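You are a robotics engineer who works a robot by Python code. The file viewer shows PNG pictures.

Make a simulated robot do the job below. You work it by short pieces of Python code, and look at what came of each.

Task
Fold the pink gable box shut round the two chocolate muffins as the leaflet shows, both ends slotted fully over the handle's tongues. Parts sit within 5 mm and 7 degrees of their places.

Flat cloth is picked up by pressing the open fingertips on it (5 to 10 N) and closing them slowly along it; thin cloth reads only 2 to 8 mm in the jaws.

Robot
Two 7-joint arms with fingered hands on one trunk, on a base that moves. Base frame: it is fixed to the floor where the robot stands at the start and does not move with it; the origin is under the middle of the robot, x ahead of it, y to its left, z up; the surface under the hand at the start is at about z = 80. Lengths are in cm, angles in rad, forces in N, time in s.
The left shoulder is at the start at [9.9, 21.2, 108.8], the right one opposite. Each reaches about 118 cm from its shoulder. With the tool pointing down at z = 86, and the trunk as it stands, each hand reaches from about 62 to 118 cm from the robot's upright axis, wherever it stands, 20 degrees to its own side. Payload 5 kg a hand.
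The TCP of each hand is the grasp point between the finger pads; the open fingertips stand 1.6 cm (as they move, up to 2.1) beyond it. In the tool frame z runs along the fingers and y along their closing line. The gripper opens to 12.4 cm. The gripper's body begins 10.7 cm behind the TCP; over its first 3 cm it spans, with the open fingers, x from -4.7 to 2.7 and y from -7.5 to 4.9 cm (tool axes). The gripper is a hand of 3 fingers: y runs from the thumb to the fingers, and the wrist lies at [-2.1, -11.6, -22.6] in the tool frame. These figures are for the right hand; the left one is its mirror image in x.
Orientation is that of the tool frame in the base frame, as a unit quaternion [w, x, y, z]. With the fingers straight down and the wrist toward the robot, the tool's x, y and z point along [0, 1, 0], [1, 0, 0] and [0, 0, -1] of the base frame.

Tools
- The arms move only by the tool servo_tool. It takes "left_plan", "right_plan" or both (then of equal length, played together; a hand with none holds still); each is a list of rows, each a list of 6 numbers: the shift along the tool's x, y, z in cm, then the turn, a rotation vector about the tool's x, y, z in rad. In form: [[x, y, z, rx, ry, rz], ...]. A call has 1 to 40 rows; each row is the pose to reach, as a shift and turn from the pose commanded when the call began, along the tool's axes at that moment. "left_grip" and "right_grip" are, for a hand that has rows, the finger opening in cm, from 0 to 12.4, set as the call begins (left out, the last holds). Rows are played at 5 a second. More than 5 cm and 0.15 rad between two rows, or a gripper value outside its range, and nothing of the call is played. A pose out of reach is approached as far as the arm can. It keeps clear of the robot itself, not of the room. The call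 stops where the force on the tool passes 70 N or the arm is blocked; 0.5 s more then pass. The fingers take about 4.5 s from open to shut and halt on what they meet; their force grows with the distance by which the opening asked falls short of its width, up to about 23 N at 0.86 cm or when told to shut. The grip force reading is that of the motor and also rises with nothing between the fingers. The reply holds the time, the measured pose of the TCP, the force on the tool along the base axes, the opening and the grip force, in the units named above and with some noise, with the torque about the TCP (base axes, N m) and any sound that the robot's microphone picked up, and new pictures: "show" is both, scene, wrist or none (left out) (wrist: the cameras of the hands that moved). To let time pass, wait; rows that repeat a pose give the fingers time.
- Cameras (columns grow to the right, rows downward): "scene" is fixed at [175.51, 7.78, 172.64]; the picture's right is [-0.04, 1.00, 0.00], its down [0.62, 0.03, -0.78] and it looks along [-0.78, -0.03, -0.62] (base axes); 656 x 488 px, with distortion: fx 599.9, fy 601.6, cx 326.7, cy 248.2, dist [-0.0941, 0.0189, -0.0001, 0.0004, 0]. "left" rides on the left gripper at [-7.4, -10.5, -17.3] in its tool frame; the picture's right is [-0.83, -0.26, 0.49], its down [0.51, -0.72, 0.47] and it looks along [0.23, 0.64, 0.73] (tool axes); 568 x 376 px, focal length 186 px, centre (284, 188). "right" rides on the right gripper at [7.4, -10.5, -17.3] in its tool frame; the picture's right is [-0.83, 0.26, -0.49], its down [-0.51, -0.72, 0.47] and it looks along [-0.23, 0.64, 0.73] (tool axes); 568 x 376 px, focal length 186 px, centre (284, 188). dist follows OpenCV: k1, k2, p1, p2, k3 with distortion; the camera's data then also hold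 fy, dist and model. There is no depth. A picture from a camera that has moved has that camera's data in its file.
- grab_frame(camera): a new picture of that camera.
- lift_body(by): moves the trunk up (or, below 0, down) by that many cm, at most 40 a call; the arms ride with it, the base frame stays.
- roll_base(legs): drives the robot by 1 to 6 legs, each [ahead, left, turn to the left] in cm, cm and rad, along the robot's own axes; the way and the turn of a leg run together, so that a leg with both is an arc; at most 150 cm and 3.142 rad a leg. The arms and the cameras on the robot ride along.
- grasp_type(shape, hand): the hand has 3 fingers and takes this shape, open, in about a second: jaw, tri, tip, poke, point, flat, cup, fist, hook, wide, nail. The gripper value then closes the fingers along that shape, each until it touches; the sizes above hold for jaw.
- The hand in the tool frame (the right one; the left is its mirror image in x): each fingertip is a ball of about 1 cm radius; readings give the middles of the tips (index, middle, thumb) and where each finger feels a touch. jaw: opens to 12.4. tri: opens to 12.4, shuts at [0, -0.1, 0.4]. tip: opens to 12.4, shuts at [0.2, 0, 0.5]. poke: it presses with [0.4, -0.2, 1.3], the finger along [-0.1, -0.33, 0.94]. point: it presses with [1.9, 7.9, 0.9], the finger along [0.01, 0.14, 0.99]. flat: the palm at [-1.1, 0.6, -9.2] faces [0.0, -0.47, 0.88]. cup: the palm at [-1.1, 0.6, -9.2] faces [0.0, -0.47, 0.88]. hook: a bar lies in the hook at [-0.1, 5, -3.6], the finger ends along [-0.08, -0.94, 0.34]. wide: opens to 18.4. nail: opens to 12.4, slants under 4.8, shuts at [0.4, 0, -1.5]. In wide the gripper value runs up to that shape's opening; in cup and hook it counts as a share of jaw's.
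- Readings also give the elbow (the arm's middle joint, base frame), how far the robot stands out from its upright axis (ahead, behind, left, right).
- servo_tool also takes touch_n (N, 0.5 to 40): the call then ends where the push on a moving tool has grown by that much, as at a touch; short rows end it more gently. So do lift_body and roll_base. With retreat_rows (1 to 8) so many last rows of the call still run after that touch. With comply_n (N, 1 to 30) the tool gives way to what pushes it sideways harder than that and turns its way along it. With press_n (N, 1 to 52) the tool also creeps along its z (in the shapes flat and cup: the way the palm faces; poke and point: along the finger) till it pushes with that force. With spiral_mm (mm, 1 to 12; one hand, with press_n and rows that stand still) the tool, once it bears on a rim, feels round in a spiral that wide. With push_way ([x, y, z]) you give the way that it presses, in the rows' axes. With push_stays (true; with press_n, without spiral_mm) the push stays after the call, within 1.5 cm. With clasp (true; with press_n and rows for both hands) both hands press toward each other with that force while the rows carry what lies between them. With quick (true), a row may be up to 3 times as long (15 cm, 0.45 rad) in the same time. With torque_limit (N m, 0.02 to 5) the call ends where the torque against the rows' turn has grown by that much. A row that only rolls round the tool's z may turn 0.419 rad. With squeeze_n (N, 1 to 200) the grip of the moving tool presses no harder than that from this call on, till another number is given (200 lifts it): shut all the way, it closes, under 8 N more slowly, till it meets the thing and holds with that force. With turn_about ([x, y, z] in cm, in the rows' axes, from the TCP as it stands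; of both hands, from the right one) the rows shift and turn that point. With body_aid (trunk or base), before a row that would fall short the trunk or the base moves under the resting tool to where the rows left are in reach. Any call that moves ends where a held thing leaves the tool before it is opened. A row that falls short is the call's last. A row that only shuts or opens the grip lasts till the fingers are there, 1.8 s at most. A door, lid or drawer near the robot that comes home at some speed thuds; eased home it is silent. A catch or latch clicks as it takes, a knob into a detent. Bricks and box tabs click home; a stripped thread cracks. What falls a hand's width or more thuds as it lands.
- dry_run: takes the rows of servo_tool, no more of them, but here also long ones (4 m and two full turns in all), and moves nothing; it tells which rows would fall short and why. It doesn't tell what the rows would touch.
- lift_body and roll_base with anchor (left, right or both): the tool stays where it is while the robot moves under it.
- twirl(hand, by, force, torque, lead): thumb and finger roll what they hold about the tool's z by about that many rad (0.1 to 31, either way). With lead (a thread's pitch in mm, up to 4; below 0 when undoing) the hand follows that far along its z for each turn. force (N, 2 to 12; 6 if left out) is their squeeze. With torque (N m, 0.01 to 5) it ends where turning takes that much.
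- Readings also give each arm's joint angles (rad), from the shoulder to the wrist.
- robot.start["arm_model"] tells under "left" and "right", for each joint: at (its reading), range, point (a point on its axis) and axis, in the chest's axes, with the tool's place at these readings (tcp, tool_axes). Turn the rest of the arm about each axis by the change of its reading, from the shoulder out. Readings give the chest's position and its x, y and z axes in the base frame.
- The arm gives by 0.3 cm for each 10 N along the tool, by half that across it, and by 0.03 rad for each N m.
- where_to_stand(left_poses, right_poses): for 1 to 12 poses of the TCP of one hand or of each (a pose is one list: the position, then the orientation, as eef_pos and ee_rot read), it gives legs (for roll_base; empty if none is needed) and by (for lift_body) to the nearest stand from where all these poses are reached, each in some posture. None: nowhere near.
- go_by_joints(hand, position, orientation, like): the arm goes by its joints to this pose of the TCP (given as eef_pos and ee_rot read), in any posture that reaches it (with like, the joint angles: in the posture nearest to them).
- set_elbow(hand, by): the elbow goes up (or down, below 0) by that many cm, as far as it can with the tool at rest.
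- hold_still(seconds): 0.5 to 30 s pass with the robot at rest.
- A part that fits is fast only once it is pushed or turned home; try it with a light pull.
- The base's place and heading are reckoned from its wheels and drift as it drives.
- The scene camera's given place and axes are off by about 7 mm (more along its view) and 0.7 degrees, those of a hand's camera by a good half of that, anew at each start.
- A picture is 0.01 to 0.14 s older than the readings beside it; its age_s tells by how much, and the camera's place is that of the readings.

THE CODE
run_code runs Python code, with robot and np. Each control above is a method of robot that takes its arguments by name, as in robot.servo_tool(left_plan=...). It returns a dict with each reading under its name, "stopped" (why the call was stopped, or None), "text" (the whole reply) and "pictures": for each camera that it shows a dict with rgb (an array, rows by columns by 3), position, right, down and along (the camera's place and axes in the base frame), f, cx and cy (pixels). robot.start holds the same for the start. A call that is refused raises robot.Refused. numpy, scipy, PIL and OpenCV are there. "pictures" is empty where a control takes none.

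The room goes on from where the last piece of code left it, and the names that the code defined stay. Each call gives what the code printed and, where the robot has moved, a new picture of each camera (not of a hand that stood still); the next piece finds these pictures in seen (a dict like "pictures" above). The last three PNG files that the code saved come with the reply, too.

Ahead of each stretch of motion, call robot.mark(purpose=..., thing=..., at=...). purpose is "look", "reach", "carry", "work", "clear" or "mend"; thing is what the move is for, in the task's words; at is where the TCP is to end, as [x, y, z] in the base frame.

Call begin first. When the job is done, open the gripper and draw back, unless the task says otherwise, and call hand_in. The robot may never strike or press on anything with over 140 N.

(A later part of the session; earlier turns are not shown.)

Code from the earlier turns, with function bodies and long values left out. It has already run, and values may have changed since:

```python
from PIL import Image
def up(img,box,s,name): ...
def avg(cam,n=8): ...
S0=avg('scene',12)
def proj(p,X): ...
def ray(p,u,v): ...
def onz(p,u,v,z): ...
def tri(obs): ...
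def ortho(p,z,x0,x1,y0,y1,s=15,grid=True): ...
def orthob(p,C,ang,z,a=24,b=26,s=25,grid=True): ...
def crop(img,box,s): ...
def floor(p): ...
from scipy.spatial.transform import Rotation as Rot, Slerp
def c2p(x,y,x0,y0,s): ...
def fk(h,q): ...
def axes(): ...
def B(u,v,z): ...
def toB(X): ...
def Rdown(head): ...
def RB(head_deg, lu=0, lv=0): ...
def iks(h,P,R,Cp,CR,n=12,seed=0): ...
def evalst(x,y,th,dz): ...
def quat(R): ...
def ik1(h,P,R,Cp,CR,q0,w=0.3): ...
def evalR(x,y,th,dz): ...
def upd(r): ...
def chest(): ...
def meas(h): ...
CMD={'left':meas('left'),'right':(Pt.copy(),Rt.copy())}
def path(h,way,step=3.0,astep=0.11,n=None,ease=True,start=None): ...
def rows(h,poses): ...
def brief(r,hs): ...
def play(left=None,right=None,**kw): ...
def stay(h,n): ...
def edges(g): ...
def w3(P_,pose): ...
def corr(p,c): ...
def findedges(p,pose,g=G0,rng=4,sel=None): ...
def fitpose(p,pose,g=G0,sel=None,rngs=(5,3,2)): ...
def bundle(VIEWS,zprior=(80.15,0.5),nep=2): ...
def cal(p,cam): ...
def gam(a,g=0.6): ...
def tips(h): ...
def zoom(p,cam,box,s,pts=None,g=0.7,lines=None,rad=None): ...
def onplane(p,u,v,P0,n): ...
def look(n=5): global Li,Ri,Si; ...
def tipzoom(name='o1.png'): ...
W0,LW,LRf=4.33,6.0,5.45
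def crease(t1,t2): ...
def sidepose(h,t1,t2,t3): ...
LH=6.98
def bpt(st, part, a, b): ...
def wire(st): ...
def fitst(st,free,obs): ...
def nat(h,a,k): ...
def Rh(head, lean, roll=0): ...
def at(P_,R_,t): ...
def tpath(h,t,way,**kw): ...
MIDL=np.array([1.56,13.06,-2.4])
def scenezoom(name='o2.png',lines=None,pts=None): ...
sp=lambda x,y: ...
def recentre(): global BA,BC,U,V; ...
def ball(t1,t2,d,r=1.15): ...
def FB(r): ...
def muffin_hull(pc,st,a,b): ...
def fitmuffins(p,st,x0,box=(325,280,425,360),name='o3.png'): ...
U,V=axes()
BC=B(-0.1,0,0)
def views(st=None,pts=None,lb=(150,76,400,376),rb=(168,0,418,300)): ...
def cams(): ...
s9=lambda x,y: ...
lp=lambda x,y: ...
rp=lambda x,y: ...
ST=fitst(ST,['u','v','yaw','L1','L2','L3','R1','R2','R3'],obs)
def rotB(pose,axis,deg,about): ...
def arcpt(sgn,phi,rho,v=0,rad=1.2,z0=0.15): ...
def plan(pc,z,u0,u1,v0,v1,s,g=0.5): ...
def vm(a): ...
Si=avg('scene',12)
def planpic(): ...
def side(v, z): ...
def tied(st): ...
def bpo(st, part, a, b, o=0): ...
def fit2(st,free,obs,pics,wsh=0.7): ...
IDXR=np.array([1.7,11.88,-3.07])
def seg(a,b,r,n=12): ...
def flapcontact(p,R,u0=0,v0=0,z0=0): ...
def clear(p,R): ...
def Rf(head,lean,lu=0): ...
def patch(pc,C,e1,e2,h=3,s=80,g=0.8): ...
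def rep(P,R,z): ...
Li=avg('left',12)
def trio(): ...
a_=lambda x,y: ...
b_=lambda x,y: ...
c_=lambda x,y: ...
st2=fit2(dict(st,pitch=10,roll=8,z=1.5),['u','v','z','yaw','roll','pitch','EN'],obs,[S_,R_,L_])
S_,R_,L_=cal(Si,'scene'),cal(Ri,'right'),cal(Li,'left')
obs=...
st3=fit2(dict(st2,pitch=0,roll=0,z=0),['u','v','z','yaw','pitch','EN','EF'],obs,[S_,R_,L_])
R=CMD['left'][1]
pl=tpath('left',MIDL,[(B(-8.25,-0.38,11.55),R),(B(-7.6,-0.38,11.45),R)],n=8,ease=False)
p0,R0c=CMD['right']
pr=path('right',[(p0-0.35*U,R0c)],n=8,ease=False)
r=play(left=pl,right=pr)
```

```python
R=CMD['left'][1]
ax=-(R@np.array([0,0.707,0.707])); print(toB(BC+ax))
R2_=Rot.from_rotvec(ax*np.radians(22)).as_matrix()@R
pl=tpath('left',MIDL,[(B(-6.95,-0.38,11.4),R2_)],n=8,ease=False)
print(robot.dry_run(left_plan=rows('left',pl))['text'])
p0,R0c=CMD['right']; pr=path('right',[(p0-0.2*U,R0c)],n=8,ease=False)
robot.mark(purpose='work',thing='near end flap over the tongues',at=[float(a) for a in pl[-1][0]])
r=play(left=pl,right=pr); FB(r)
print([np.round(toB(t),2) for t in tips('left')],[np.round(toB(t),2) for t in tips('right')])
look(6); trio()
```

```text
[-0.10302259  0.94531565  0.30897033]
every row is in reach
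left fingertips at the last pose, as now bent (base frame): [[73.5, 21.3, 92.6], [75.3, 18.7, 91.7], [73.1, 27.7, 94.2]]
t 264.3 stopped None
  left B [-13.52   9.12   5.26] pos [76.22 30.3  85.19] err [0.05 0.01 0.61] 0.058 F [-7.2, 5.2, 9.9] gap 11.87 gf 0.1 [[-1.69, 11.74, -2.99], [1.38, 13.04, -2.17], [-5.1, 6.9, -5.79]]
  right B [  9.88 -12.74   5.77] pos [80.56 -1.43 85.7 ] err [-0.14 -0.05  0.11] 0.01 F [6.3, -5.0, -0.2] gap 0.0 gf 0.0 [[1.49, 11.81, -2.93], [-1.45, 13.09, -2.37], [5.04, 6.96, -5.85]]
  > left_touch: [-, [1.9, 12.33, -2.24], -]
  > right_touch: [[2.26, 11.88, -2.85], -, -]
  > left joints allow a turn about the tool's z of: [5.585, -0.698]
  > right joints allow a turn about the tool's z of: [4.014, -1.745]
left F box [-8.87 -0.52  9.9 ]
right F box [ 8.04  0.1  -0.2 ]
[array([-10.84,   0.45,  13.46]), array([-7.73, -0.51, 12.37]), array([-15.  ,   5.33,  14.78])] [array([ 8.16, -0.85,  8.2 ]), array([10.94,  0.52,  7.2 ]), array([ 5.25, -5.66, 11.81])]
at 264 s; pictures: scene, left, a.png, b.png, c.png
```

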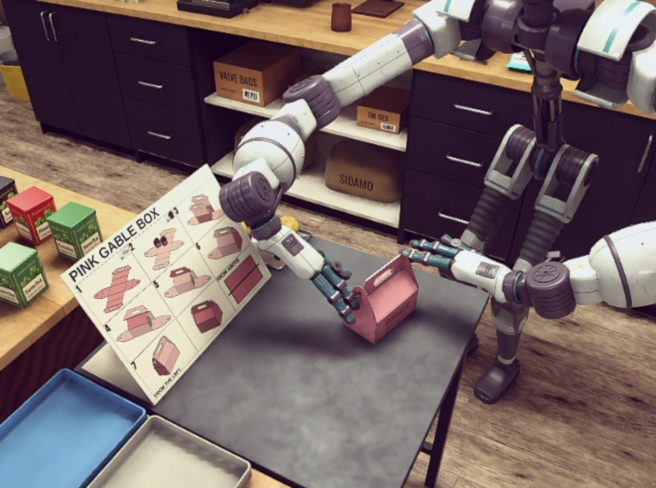

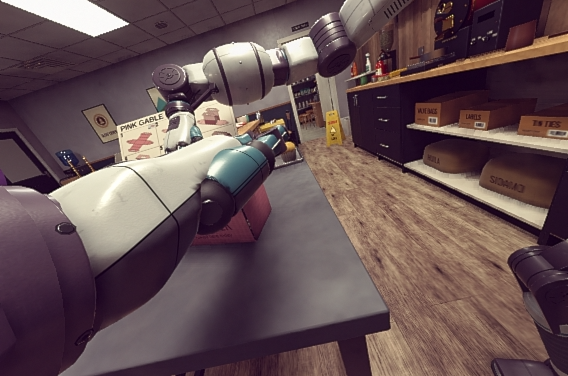

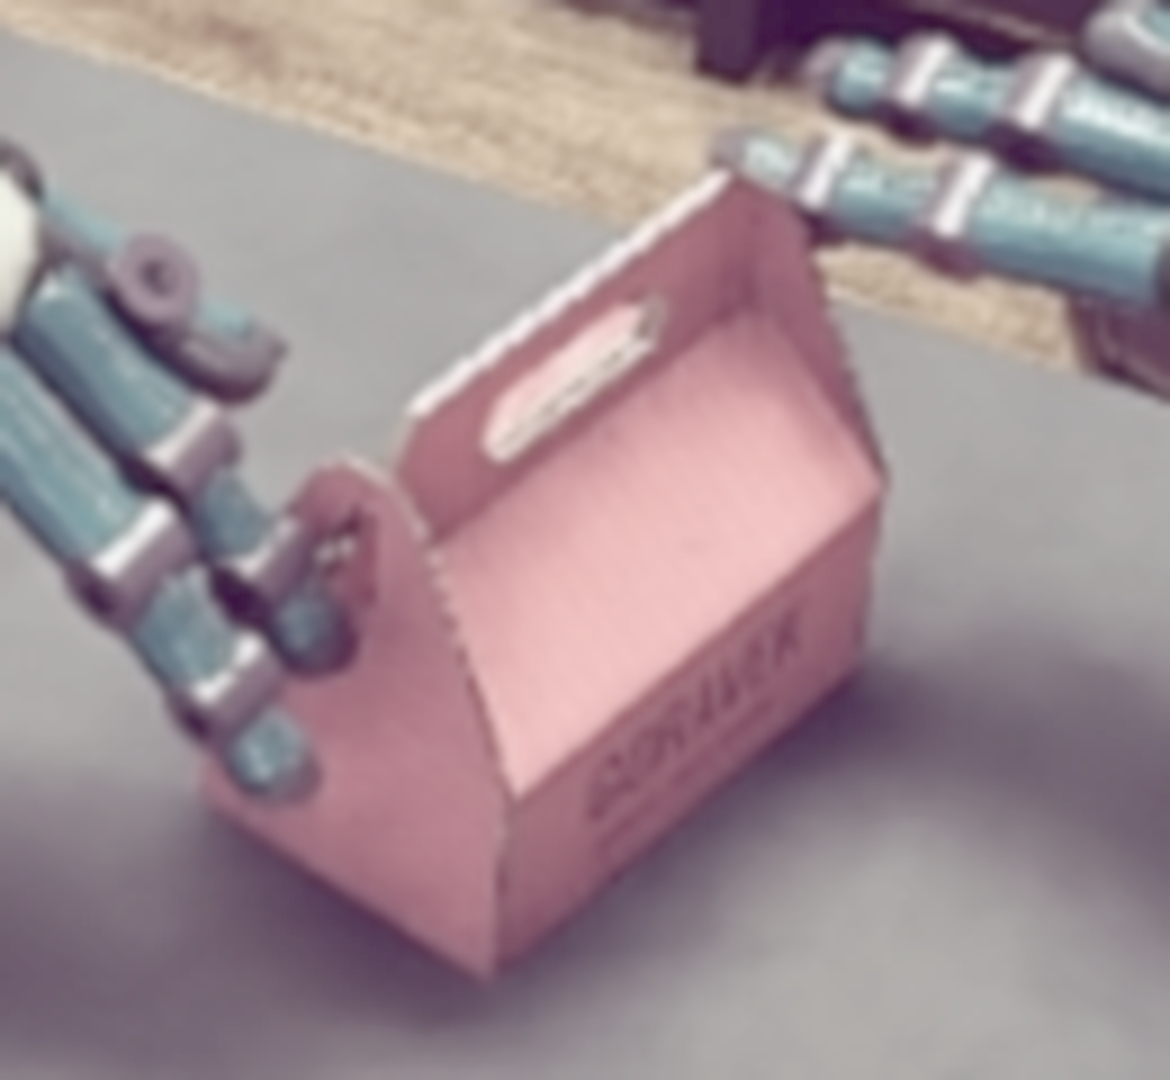

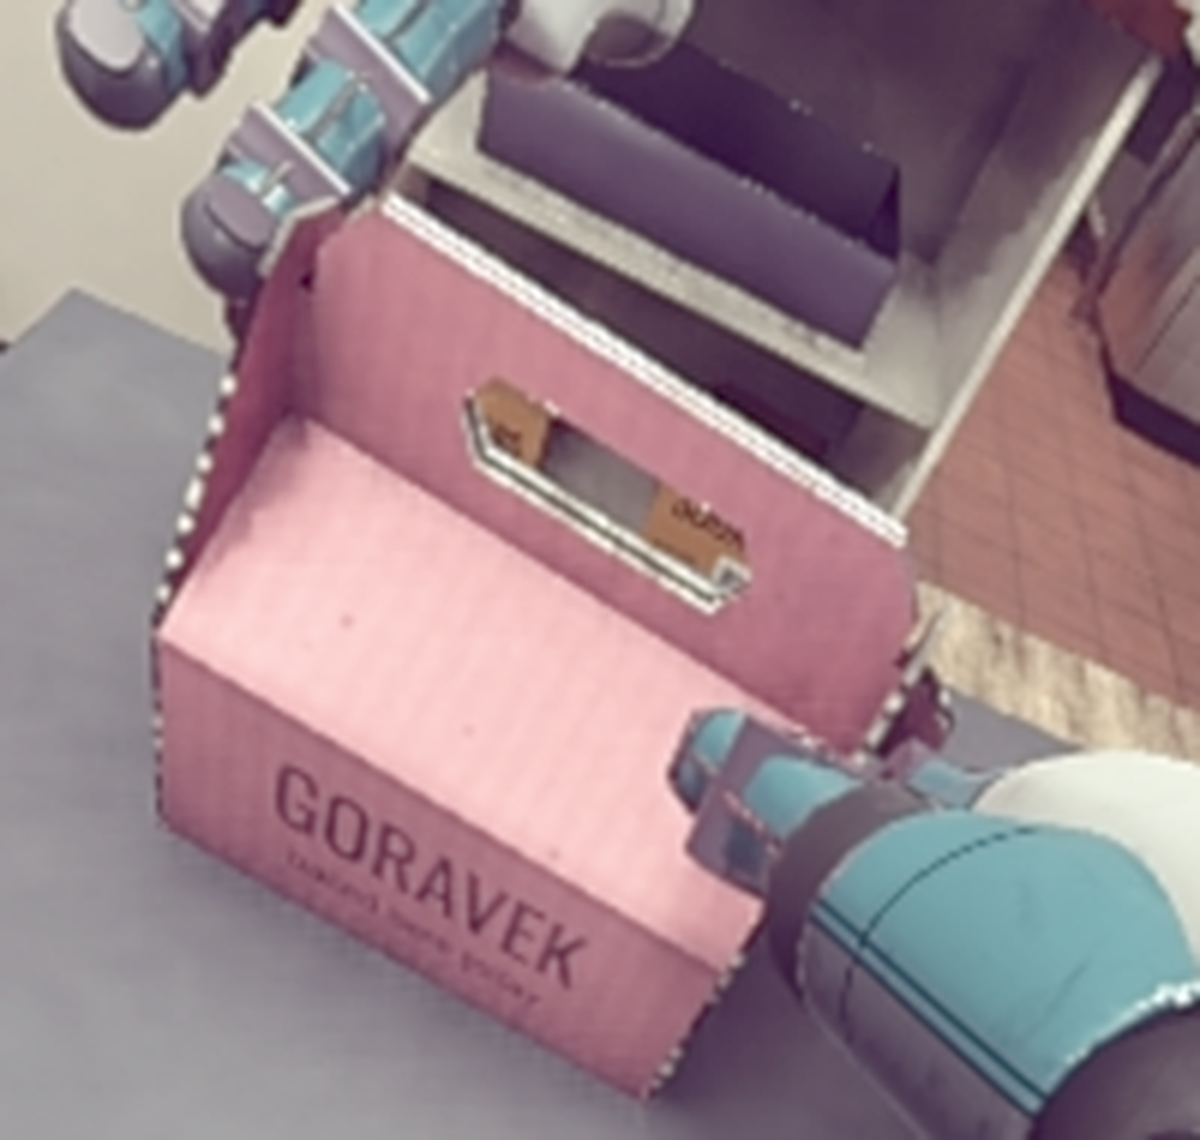

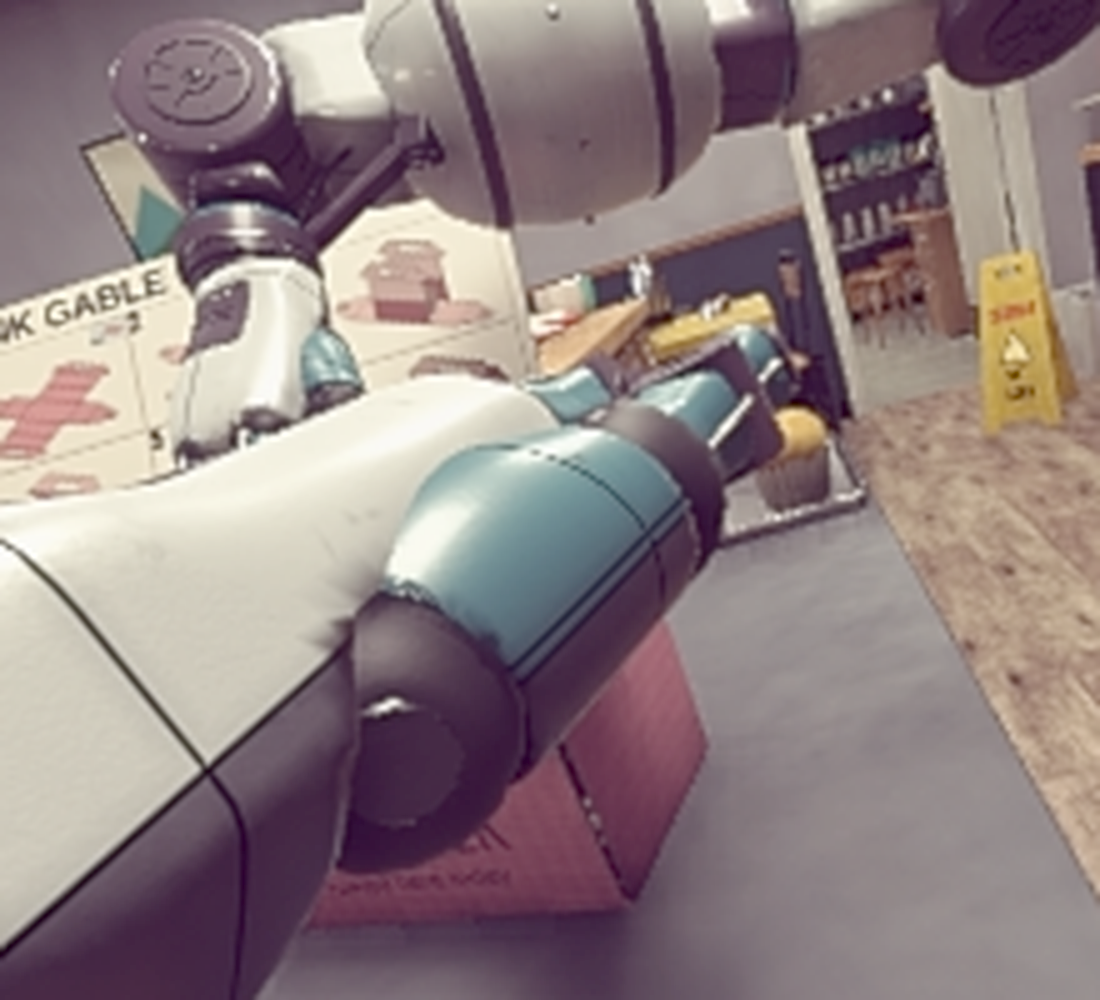

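```python
R=CMD['left'][1]
pl1=tpath('left',MIDL,[(B(-7.75,-0.45,12.25),R)],n=6,ease=False)
c0=CMD['left']; CMD['left']=pl1[-1]
pl2=tpath('left',MIDL,[(B(-9.4,-0.3,13.0),R)],n=3,ease=False); CMD['left']=c0
p0,R0c=CMD['right']; pr1=path('right',[(p0+0.6*U,R0c)],n=6,ease=False); pr2=path('right',[(p0+1.9*U,R0c)],n=3,ease=False,start=pr1[-1])
robot.mark(purpose='clear',thing='pink gable box',at=[float(a) for a in pl2[-1][0]])
r=play(left=pl1+pl2,right=pr1+pr2); FB(r)
print([np.round(toB(t),2) for t in tips('left')],[np.round(toB(t),2) for t in tips('right')])
look(8); trio()
```

```text
t 266.7 stopped None
  left B [-15.76   9.17   6.32] pos [74.52 31.75 86.25] err [ 0.2  -0.15  0.07] 0.009 F [0.1, 0.0, 0.7] gap 11.87 gf 0.0 [[-1.69, 11.74, -2.99], [1.68, 13.08, -2.4], [-5.1, 6.9, -5.79]]
  right B [ 11.6  -12.6    5.59] pos [81.98 -2.41 85.52] err [-0.19  0.17 -0.07] 0.035 F [0.3, -0.2, -0.4] gap 0.0 gf 0.1 [[1.67, 11.97, -3.11], [-1.45, 13.09, -2.37], [5.04, 6.96, -5.85]]
  > left joints allow a turn about the tool's z of: [5.585, -0.524]
  > right joints allow a turn about the tool's z of: [4.189, -0.873]
left F box [0.08 0.06 0.7 ]
right F box [ 0.36  0.03 -0.4 ]
[array([-12.52,   0.41,  14.23]), array([-9.09, -0.28, 13.11]), array([-16.78,   5.14,  15.8 ])] [array([ 9.36, -0.61,  8.21]), array([12.27,  0.68,  7.03]), array([ 6.76, -5.66, 11.63])]
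at 267 s; pictures: scene, right, left, a.png, b.png, c.png
```

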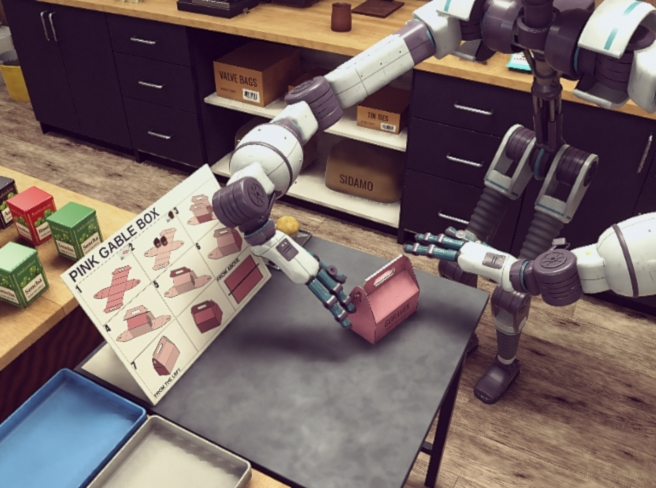

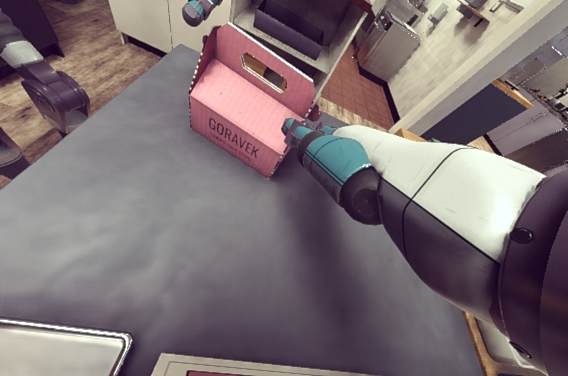

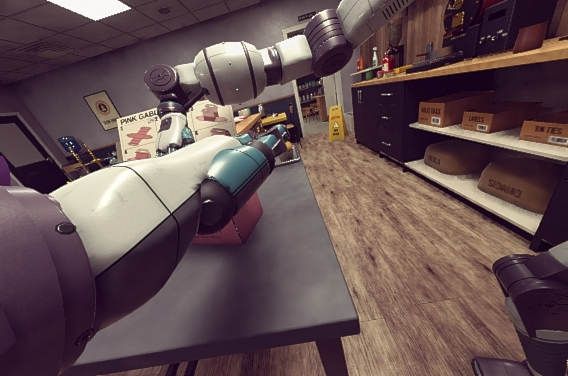

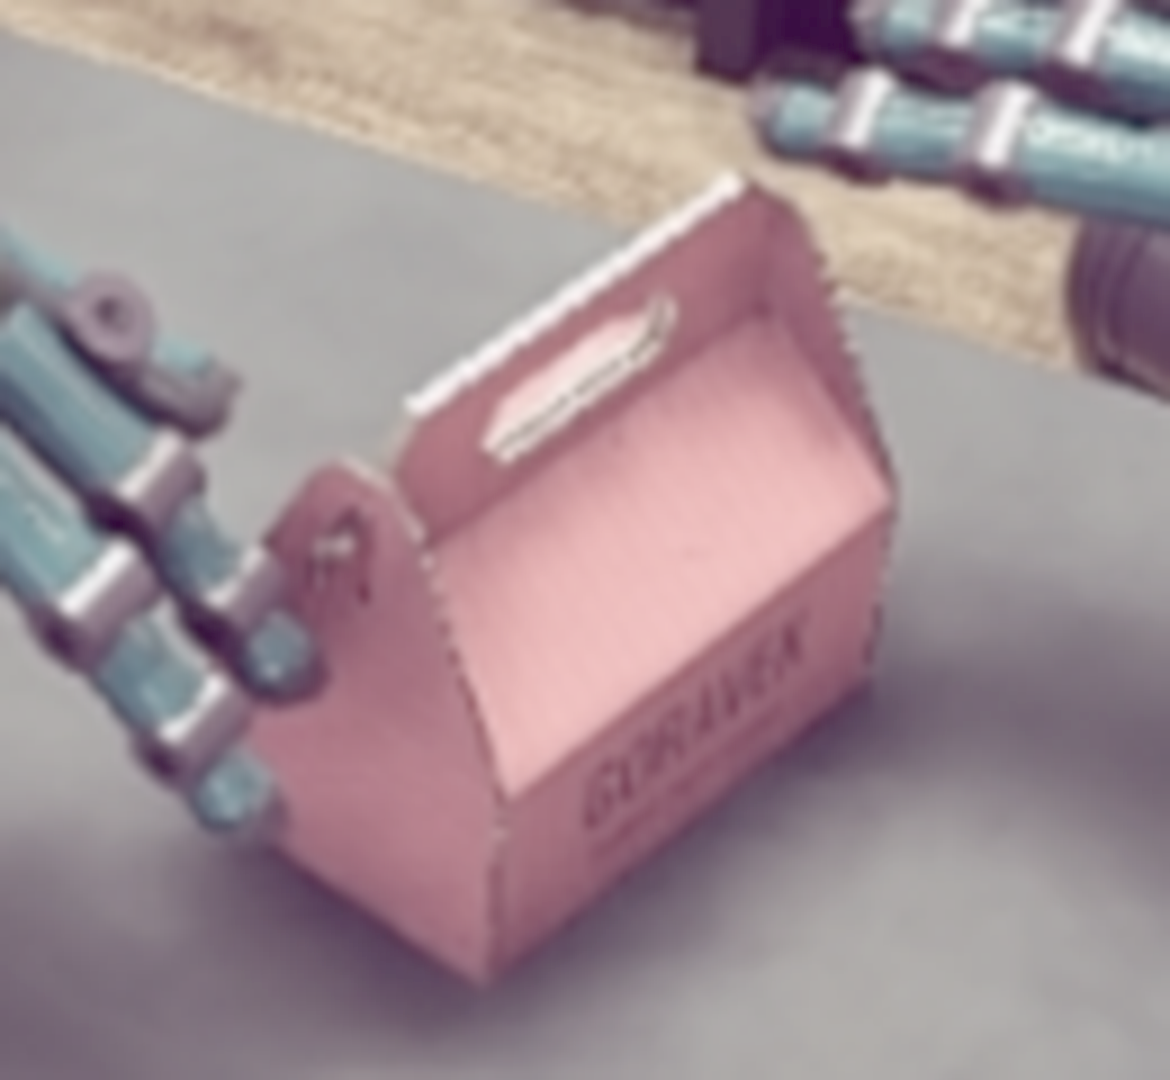

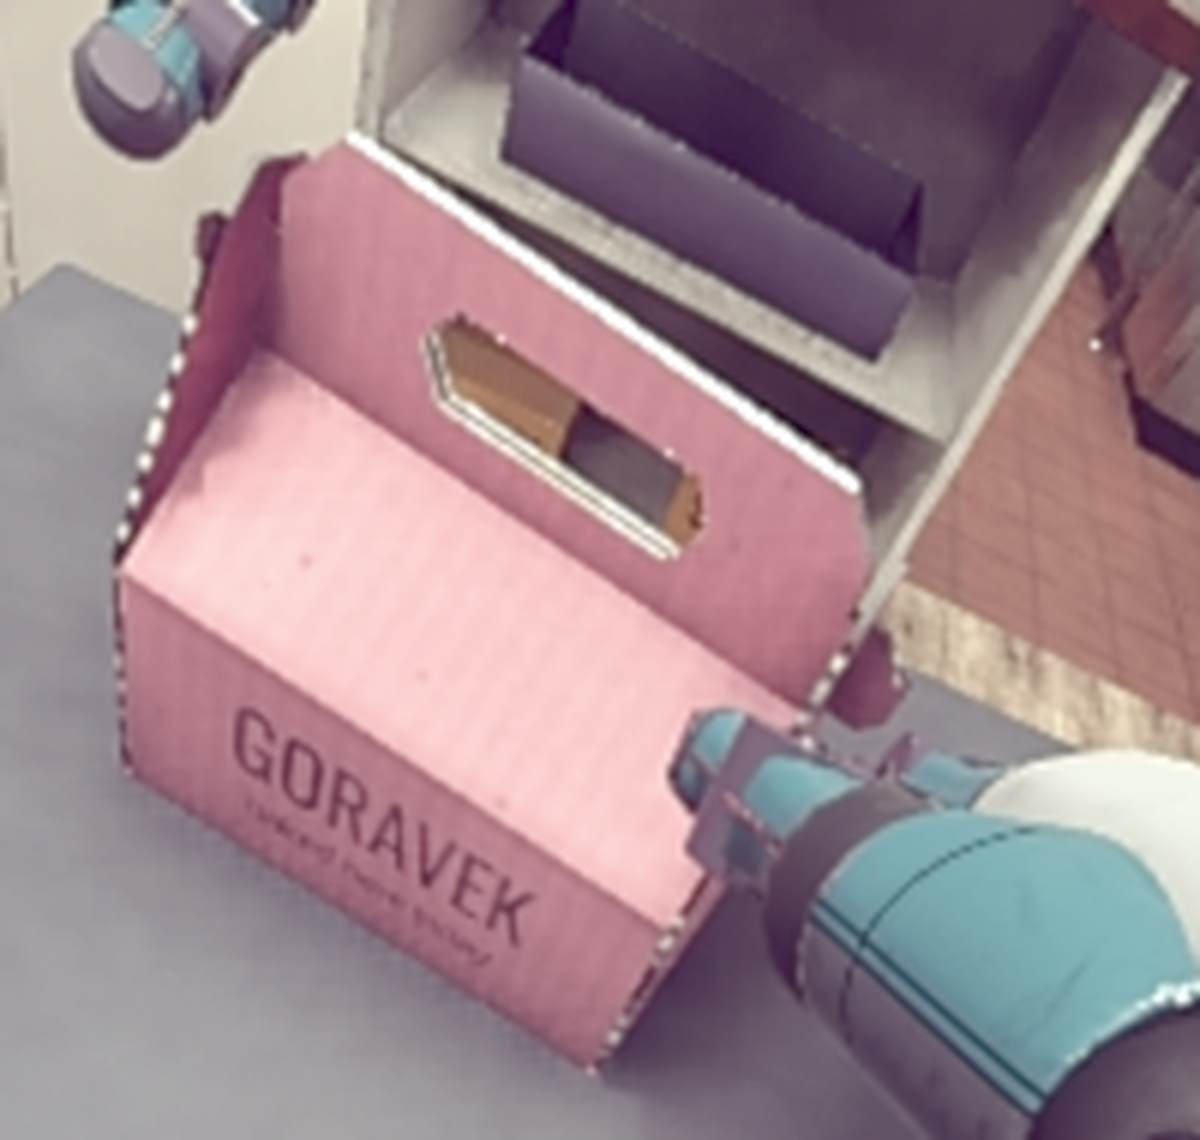

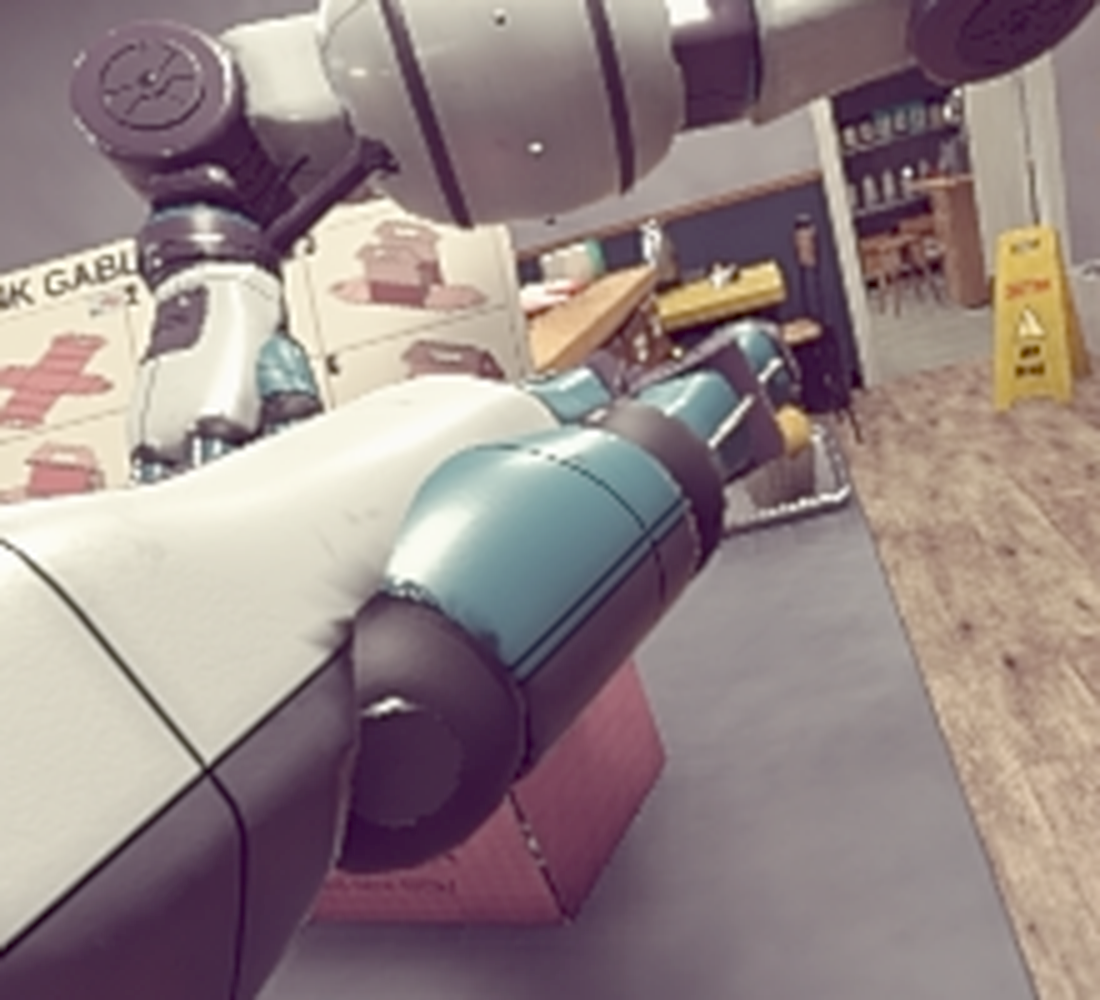

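```python
CMD['right']=meas('right')
pr=tpath('right',IDXR,[(B(11.6,-2.5,12),Rf(94,-5,6)),(B(10,-7,21),Rf(85,-6,3)),(B(1,-14,27),Rf(68,-4,0))],n=12)
pl=tpath('left',MIDL,[(B(-11.5,1.5,17),CMD['left'][1]),(B(-14,10,26),Rf(-72,12,6))],n=12)
print([clear(p,R) for p,R in pr[::3]])
d=robot.dry_run(left_plan=rows('left',pl),right_plan=rows('right',pr))['text']; print(d.split('\n')[0])
if d.startswith('every'):
    robot.mark(purpose='clear',thing='pink gable box',at=[float(a) for a in pr[-1][0]])
    r=play(left=pl,right=pr); FB(r)
look(12)
Image.fromarray(zoom(Si,'scene',(320,235,450,355),9,g=0.6)).save('a.png')
Image.fromarray(np.hstack([zoom(Li,'left',(0,0,568,376),1.6,g=0.7),zoom(Ri,'right',(0,0,568,376),1.6,g=0.7)])).save('b.png')
```

```text
[{'palm': np.float64(13.7), 'wr': np.float64(8.2), 'cam': np.float64(11.4)}, {'palm': np.float64(14.5), 'wr': np.float64(9.4), 'cam': np.float64(12.6)}, {'palm': np.float64(15.8), 'wr': np.float64(13.6), 'cam': np.float64(16.4)}, {'palm': np.float64(17.2), 'wr': np.float64(17.4), 'cam': np.float64(22.9)}]
every row is in reach
t 269.7 stopped None
  left B [-19.54  21.25  21.62] pos [ 79.22  43.5  101.55] err [ 0.22 -0.11  0.1 ] 0.008 F [-1.0, -0.3, 0.0] gap 11.87 gf 0.1 [[-1.69, 11.74, -2.99], [1.47, 13.08, -2.34], [-5.1, 6.9, -5.79]]
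  right B [ -1.91 -25.82  24.61] pos [ 63.16  -4.12 104.54] err [ 0.03 -0.02 -0.16] 0.005 F [0.0, 0.2, 0.2] gap 11.88 gf 0.1 [[1.6, 11.84, -3.01], [-1.45, 13.09, -2.37], [5.04, 6.96, -5.85]]
  > left joints allow a turn about the tool's z of: [3.84, -0.175]
  > right joints allow a turn about the tool's z of: [3.142, -2.618]
left F box [-0.59 -0.86  0.  ]
right F box [-0.13  0.16  0.2 ]
at 270 s; pictures: scene, right, left, a.png, b.png
```

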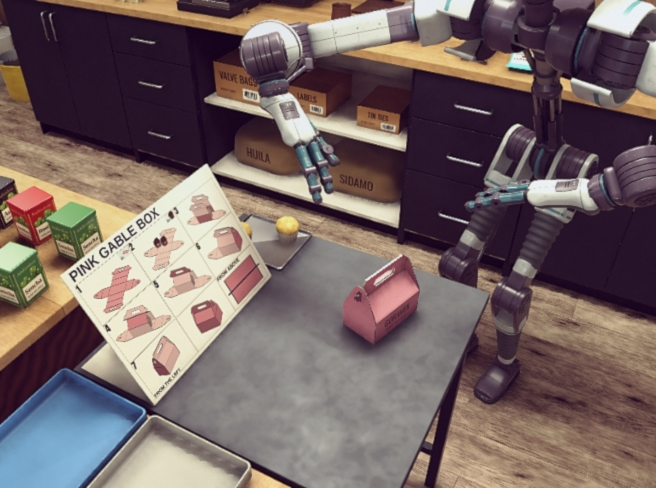

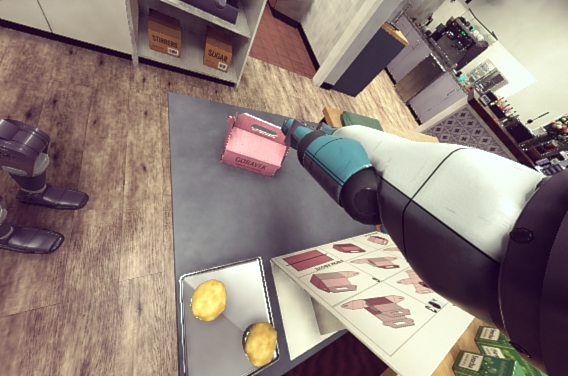

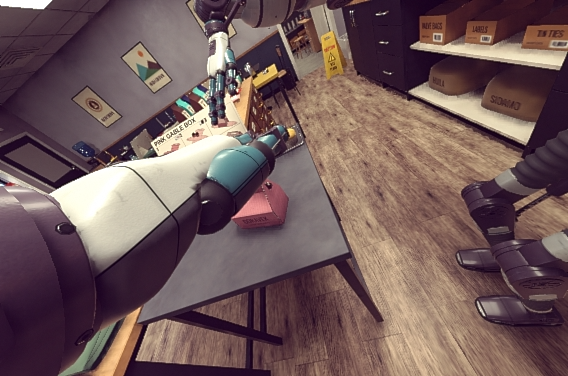

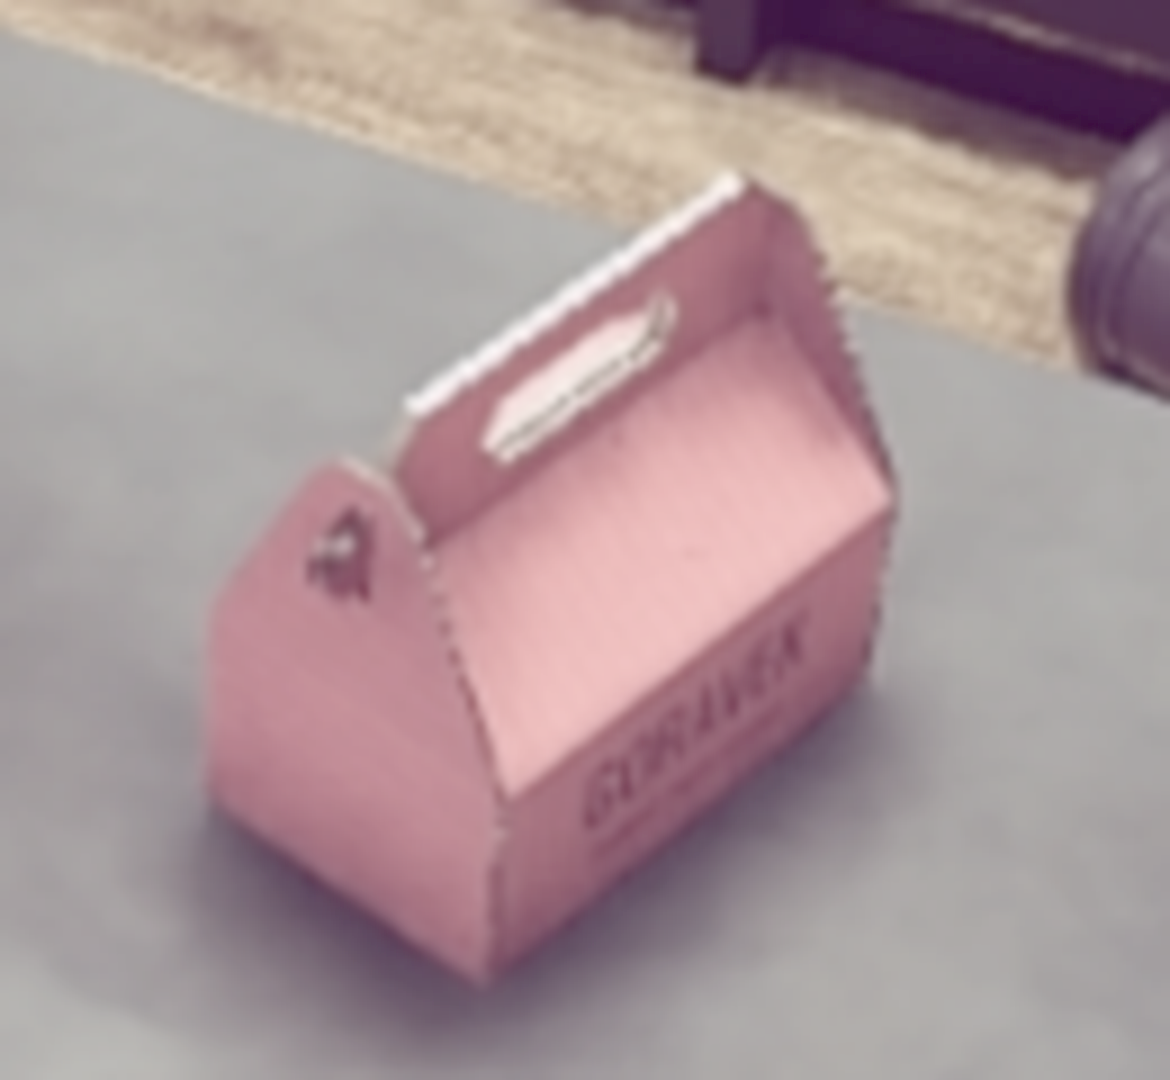

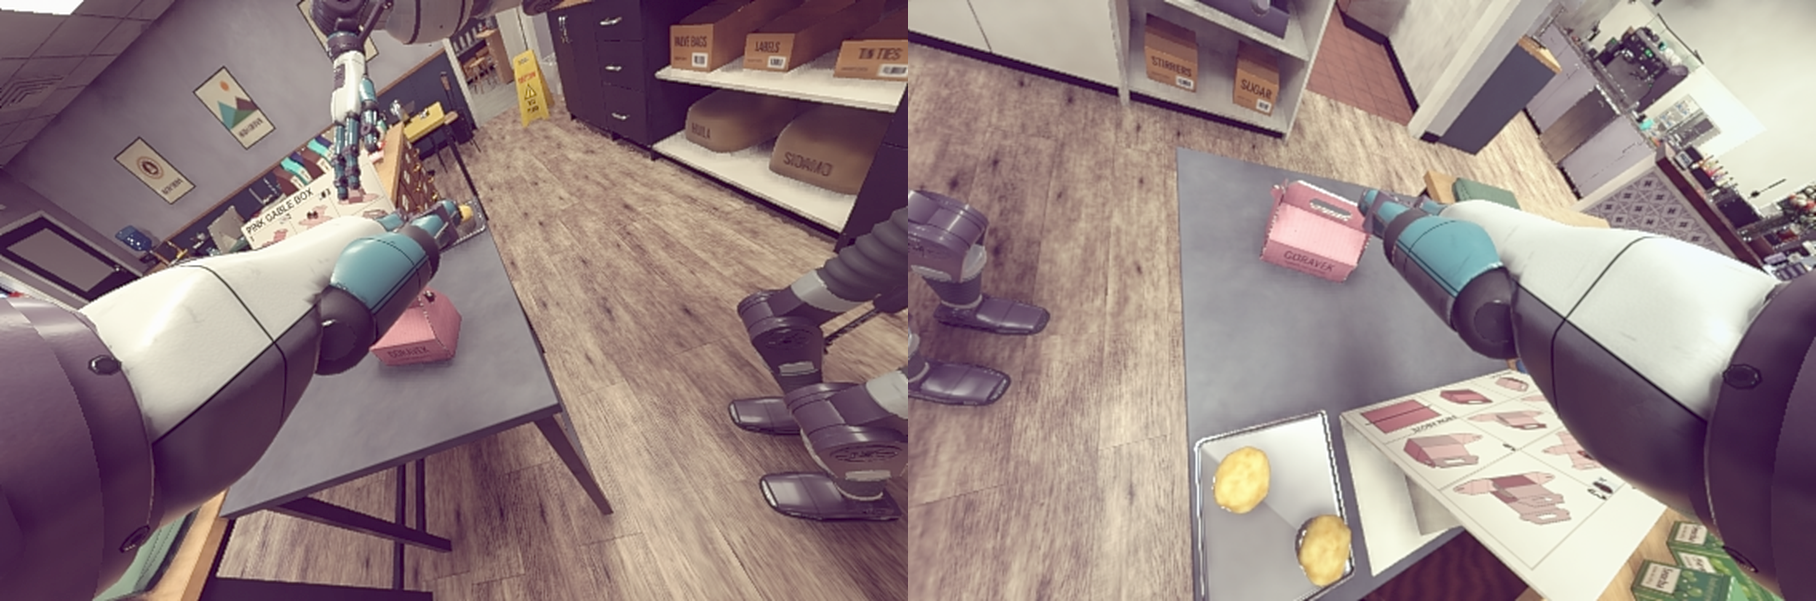

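```python
Sprev=Si
r=upd(robot.hold_still(seconds=4))
look(12)
print('max change on the box',np.abs(Si['rgb'][250:348,340:424].astype(int)-Sprev['rgb'][250:348,340:424]).max())
S_=cal(Si,'scene')
obs=[(0,('EF',4.43,0,.1),a_(484,990)),(0,('EF',-4.43,0,.1),a_(208,797)),(0,('EF',-4.43,6.2,.1),a_(210,605)),(0,('L1',LH,LW,.1),a_(511,803)),(0,('L1',-LH,LW,.1),a_(890,495)),(0,('L1',-LH,0,.1),a_(868,676)),(0,('L3',5.6,4.45,-.1),a_(410,406)),(0,('L3',-5.6,4.45,-.1),a_(739,177)),(0,('L2',-LH,LRf,.1),a_(768,315)),(0,('EN',.75,13.08),a_(795,203)),(0,('EF',-.75,13.08),a_(340,460)),(0,('EF',.75,13.08),a_(390,484))]
sf=fit2(dict(ST,EN=90,EF=90),['u','v','yaw','EN','EF','av','az'],obs,[S_])
print({k:round(float(sf[k]),1) for k in('L1','L2','R1','R2')},'centre',np.round(bpt(sf,'base',0,0),1),'from start',np.linalg.norm(bpt(sf,'base',0,0)[:2]-[80.4,11.68]))
Image.fromarray(np.hstack([zoom(Ri,'right',(205,100,305,190),8,g=0.8),zoom(Li,'left',(215,155,315,245),8,g=0.7)])).save('a.png')
Image.fromarray(np.hstack([S0['rgb'],Si['rgb']])).save('b.png')
```

```text
max change on the box 2
{'u': (0.25, 0.15), 'v': (0.41, 0.13), 'yaw': (-3.18, 0.22), 'EN': (91.24, 0.49), 'EF': (89.61, 0.34), 'av': (-0.03, 0.07), 'az': (9.58, 0.07)} shift [ 0.1 -0.1] res [ 0.1 -0.2 -0.2 -0.4  0.1 -0.  -0.4 -0.5  0.3  0.5 -0.1  0.5  0.6  0.5
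 -0.2  0.7 -0.3 -1.2 -0.1 -0.2  0.1 -0.3  0.1  0.6]
{'L1': 89.9, 'L2': 141.0, 'R1': 89.4, 'R2': 141.0} centre [81.4 14.8 80.1] from start 3.3211097505803413
at 274 s; pictures: scene, a.png, b.png
```

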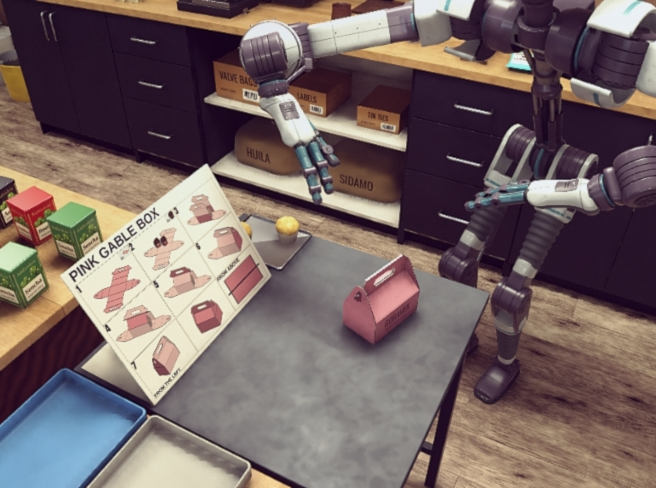

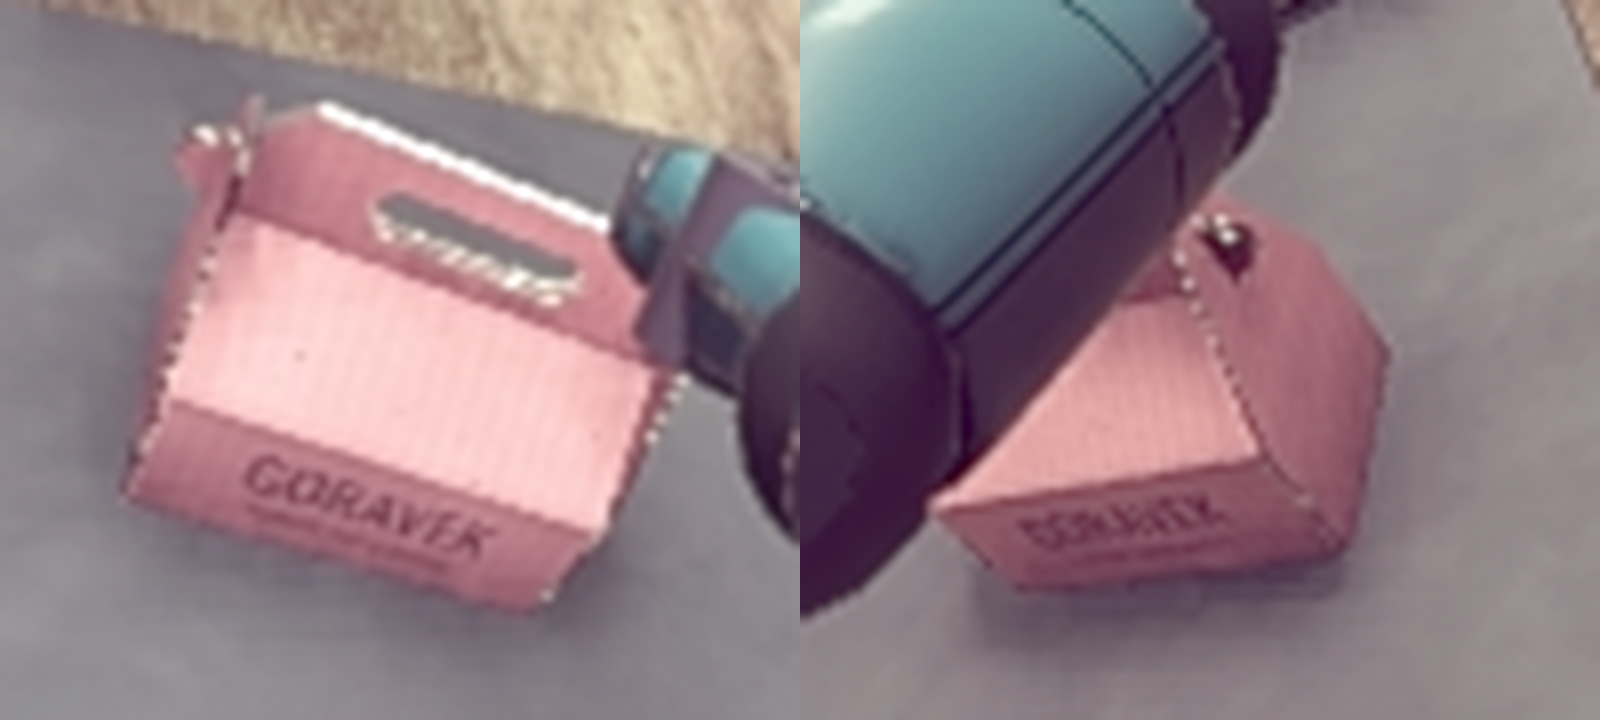

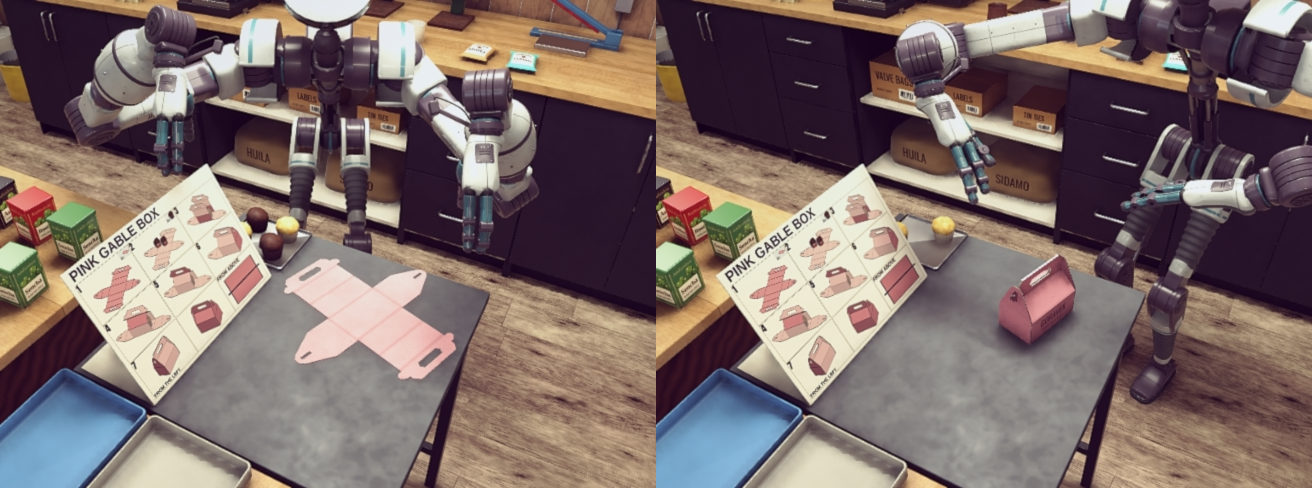

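Request:
hand_in()

```text
Handed in.
```

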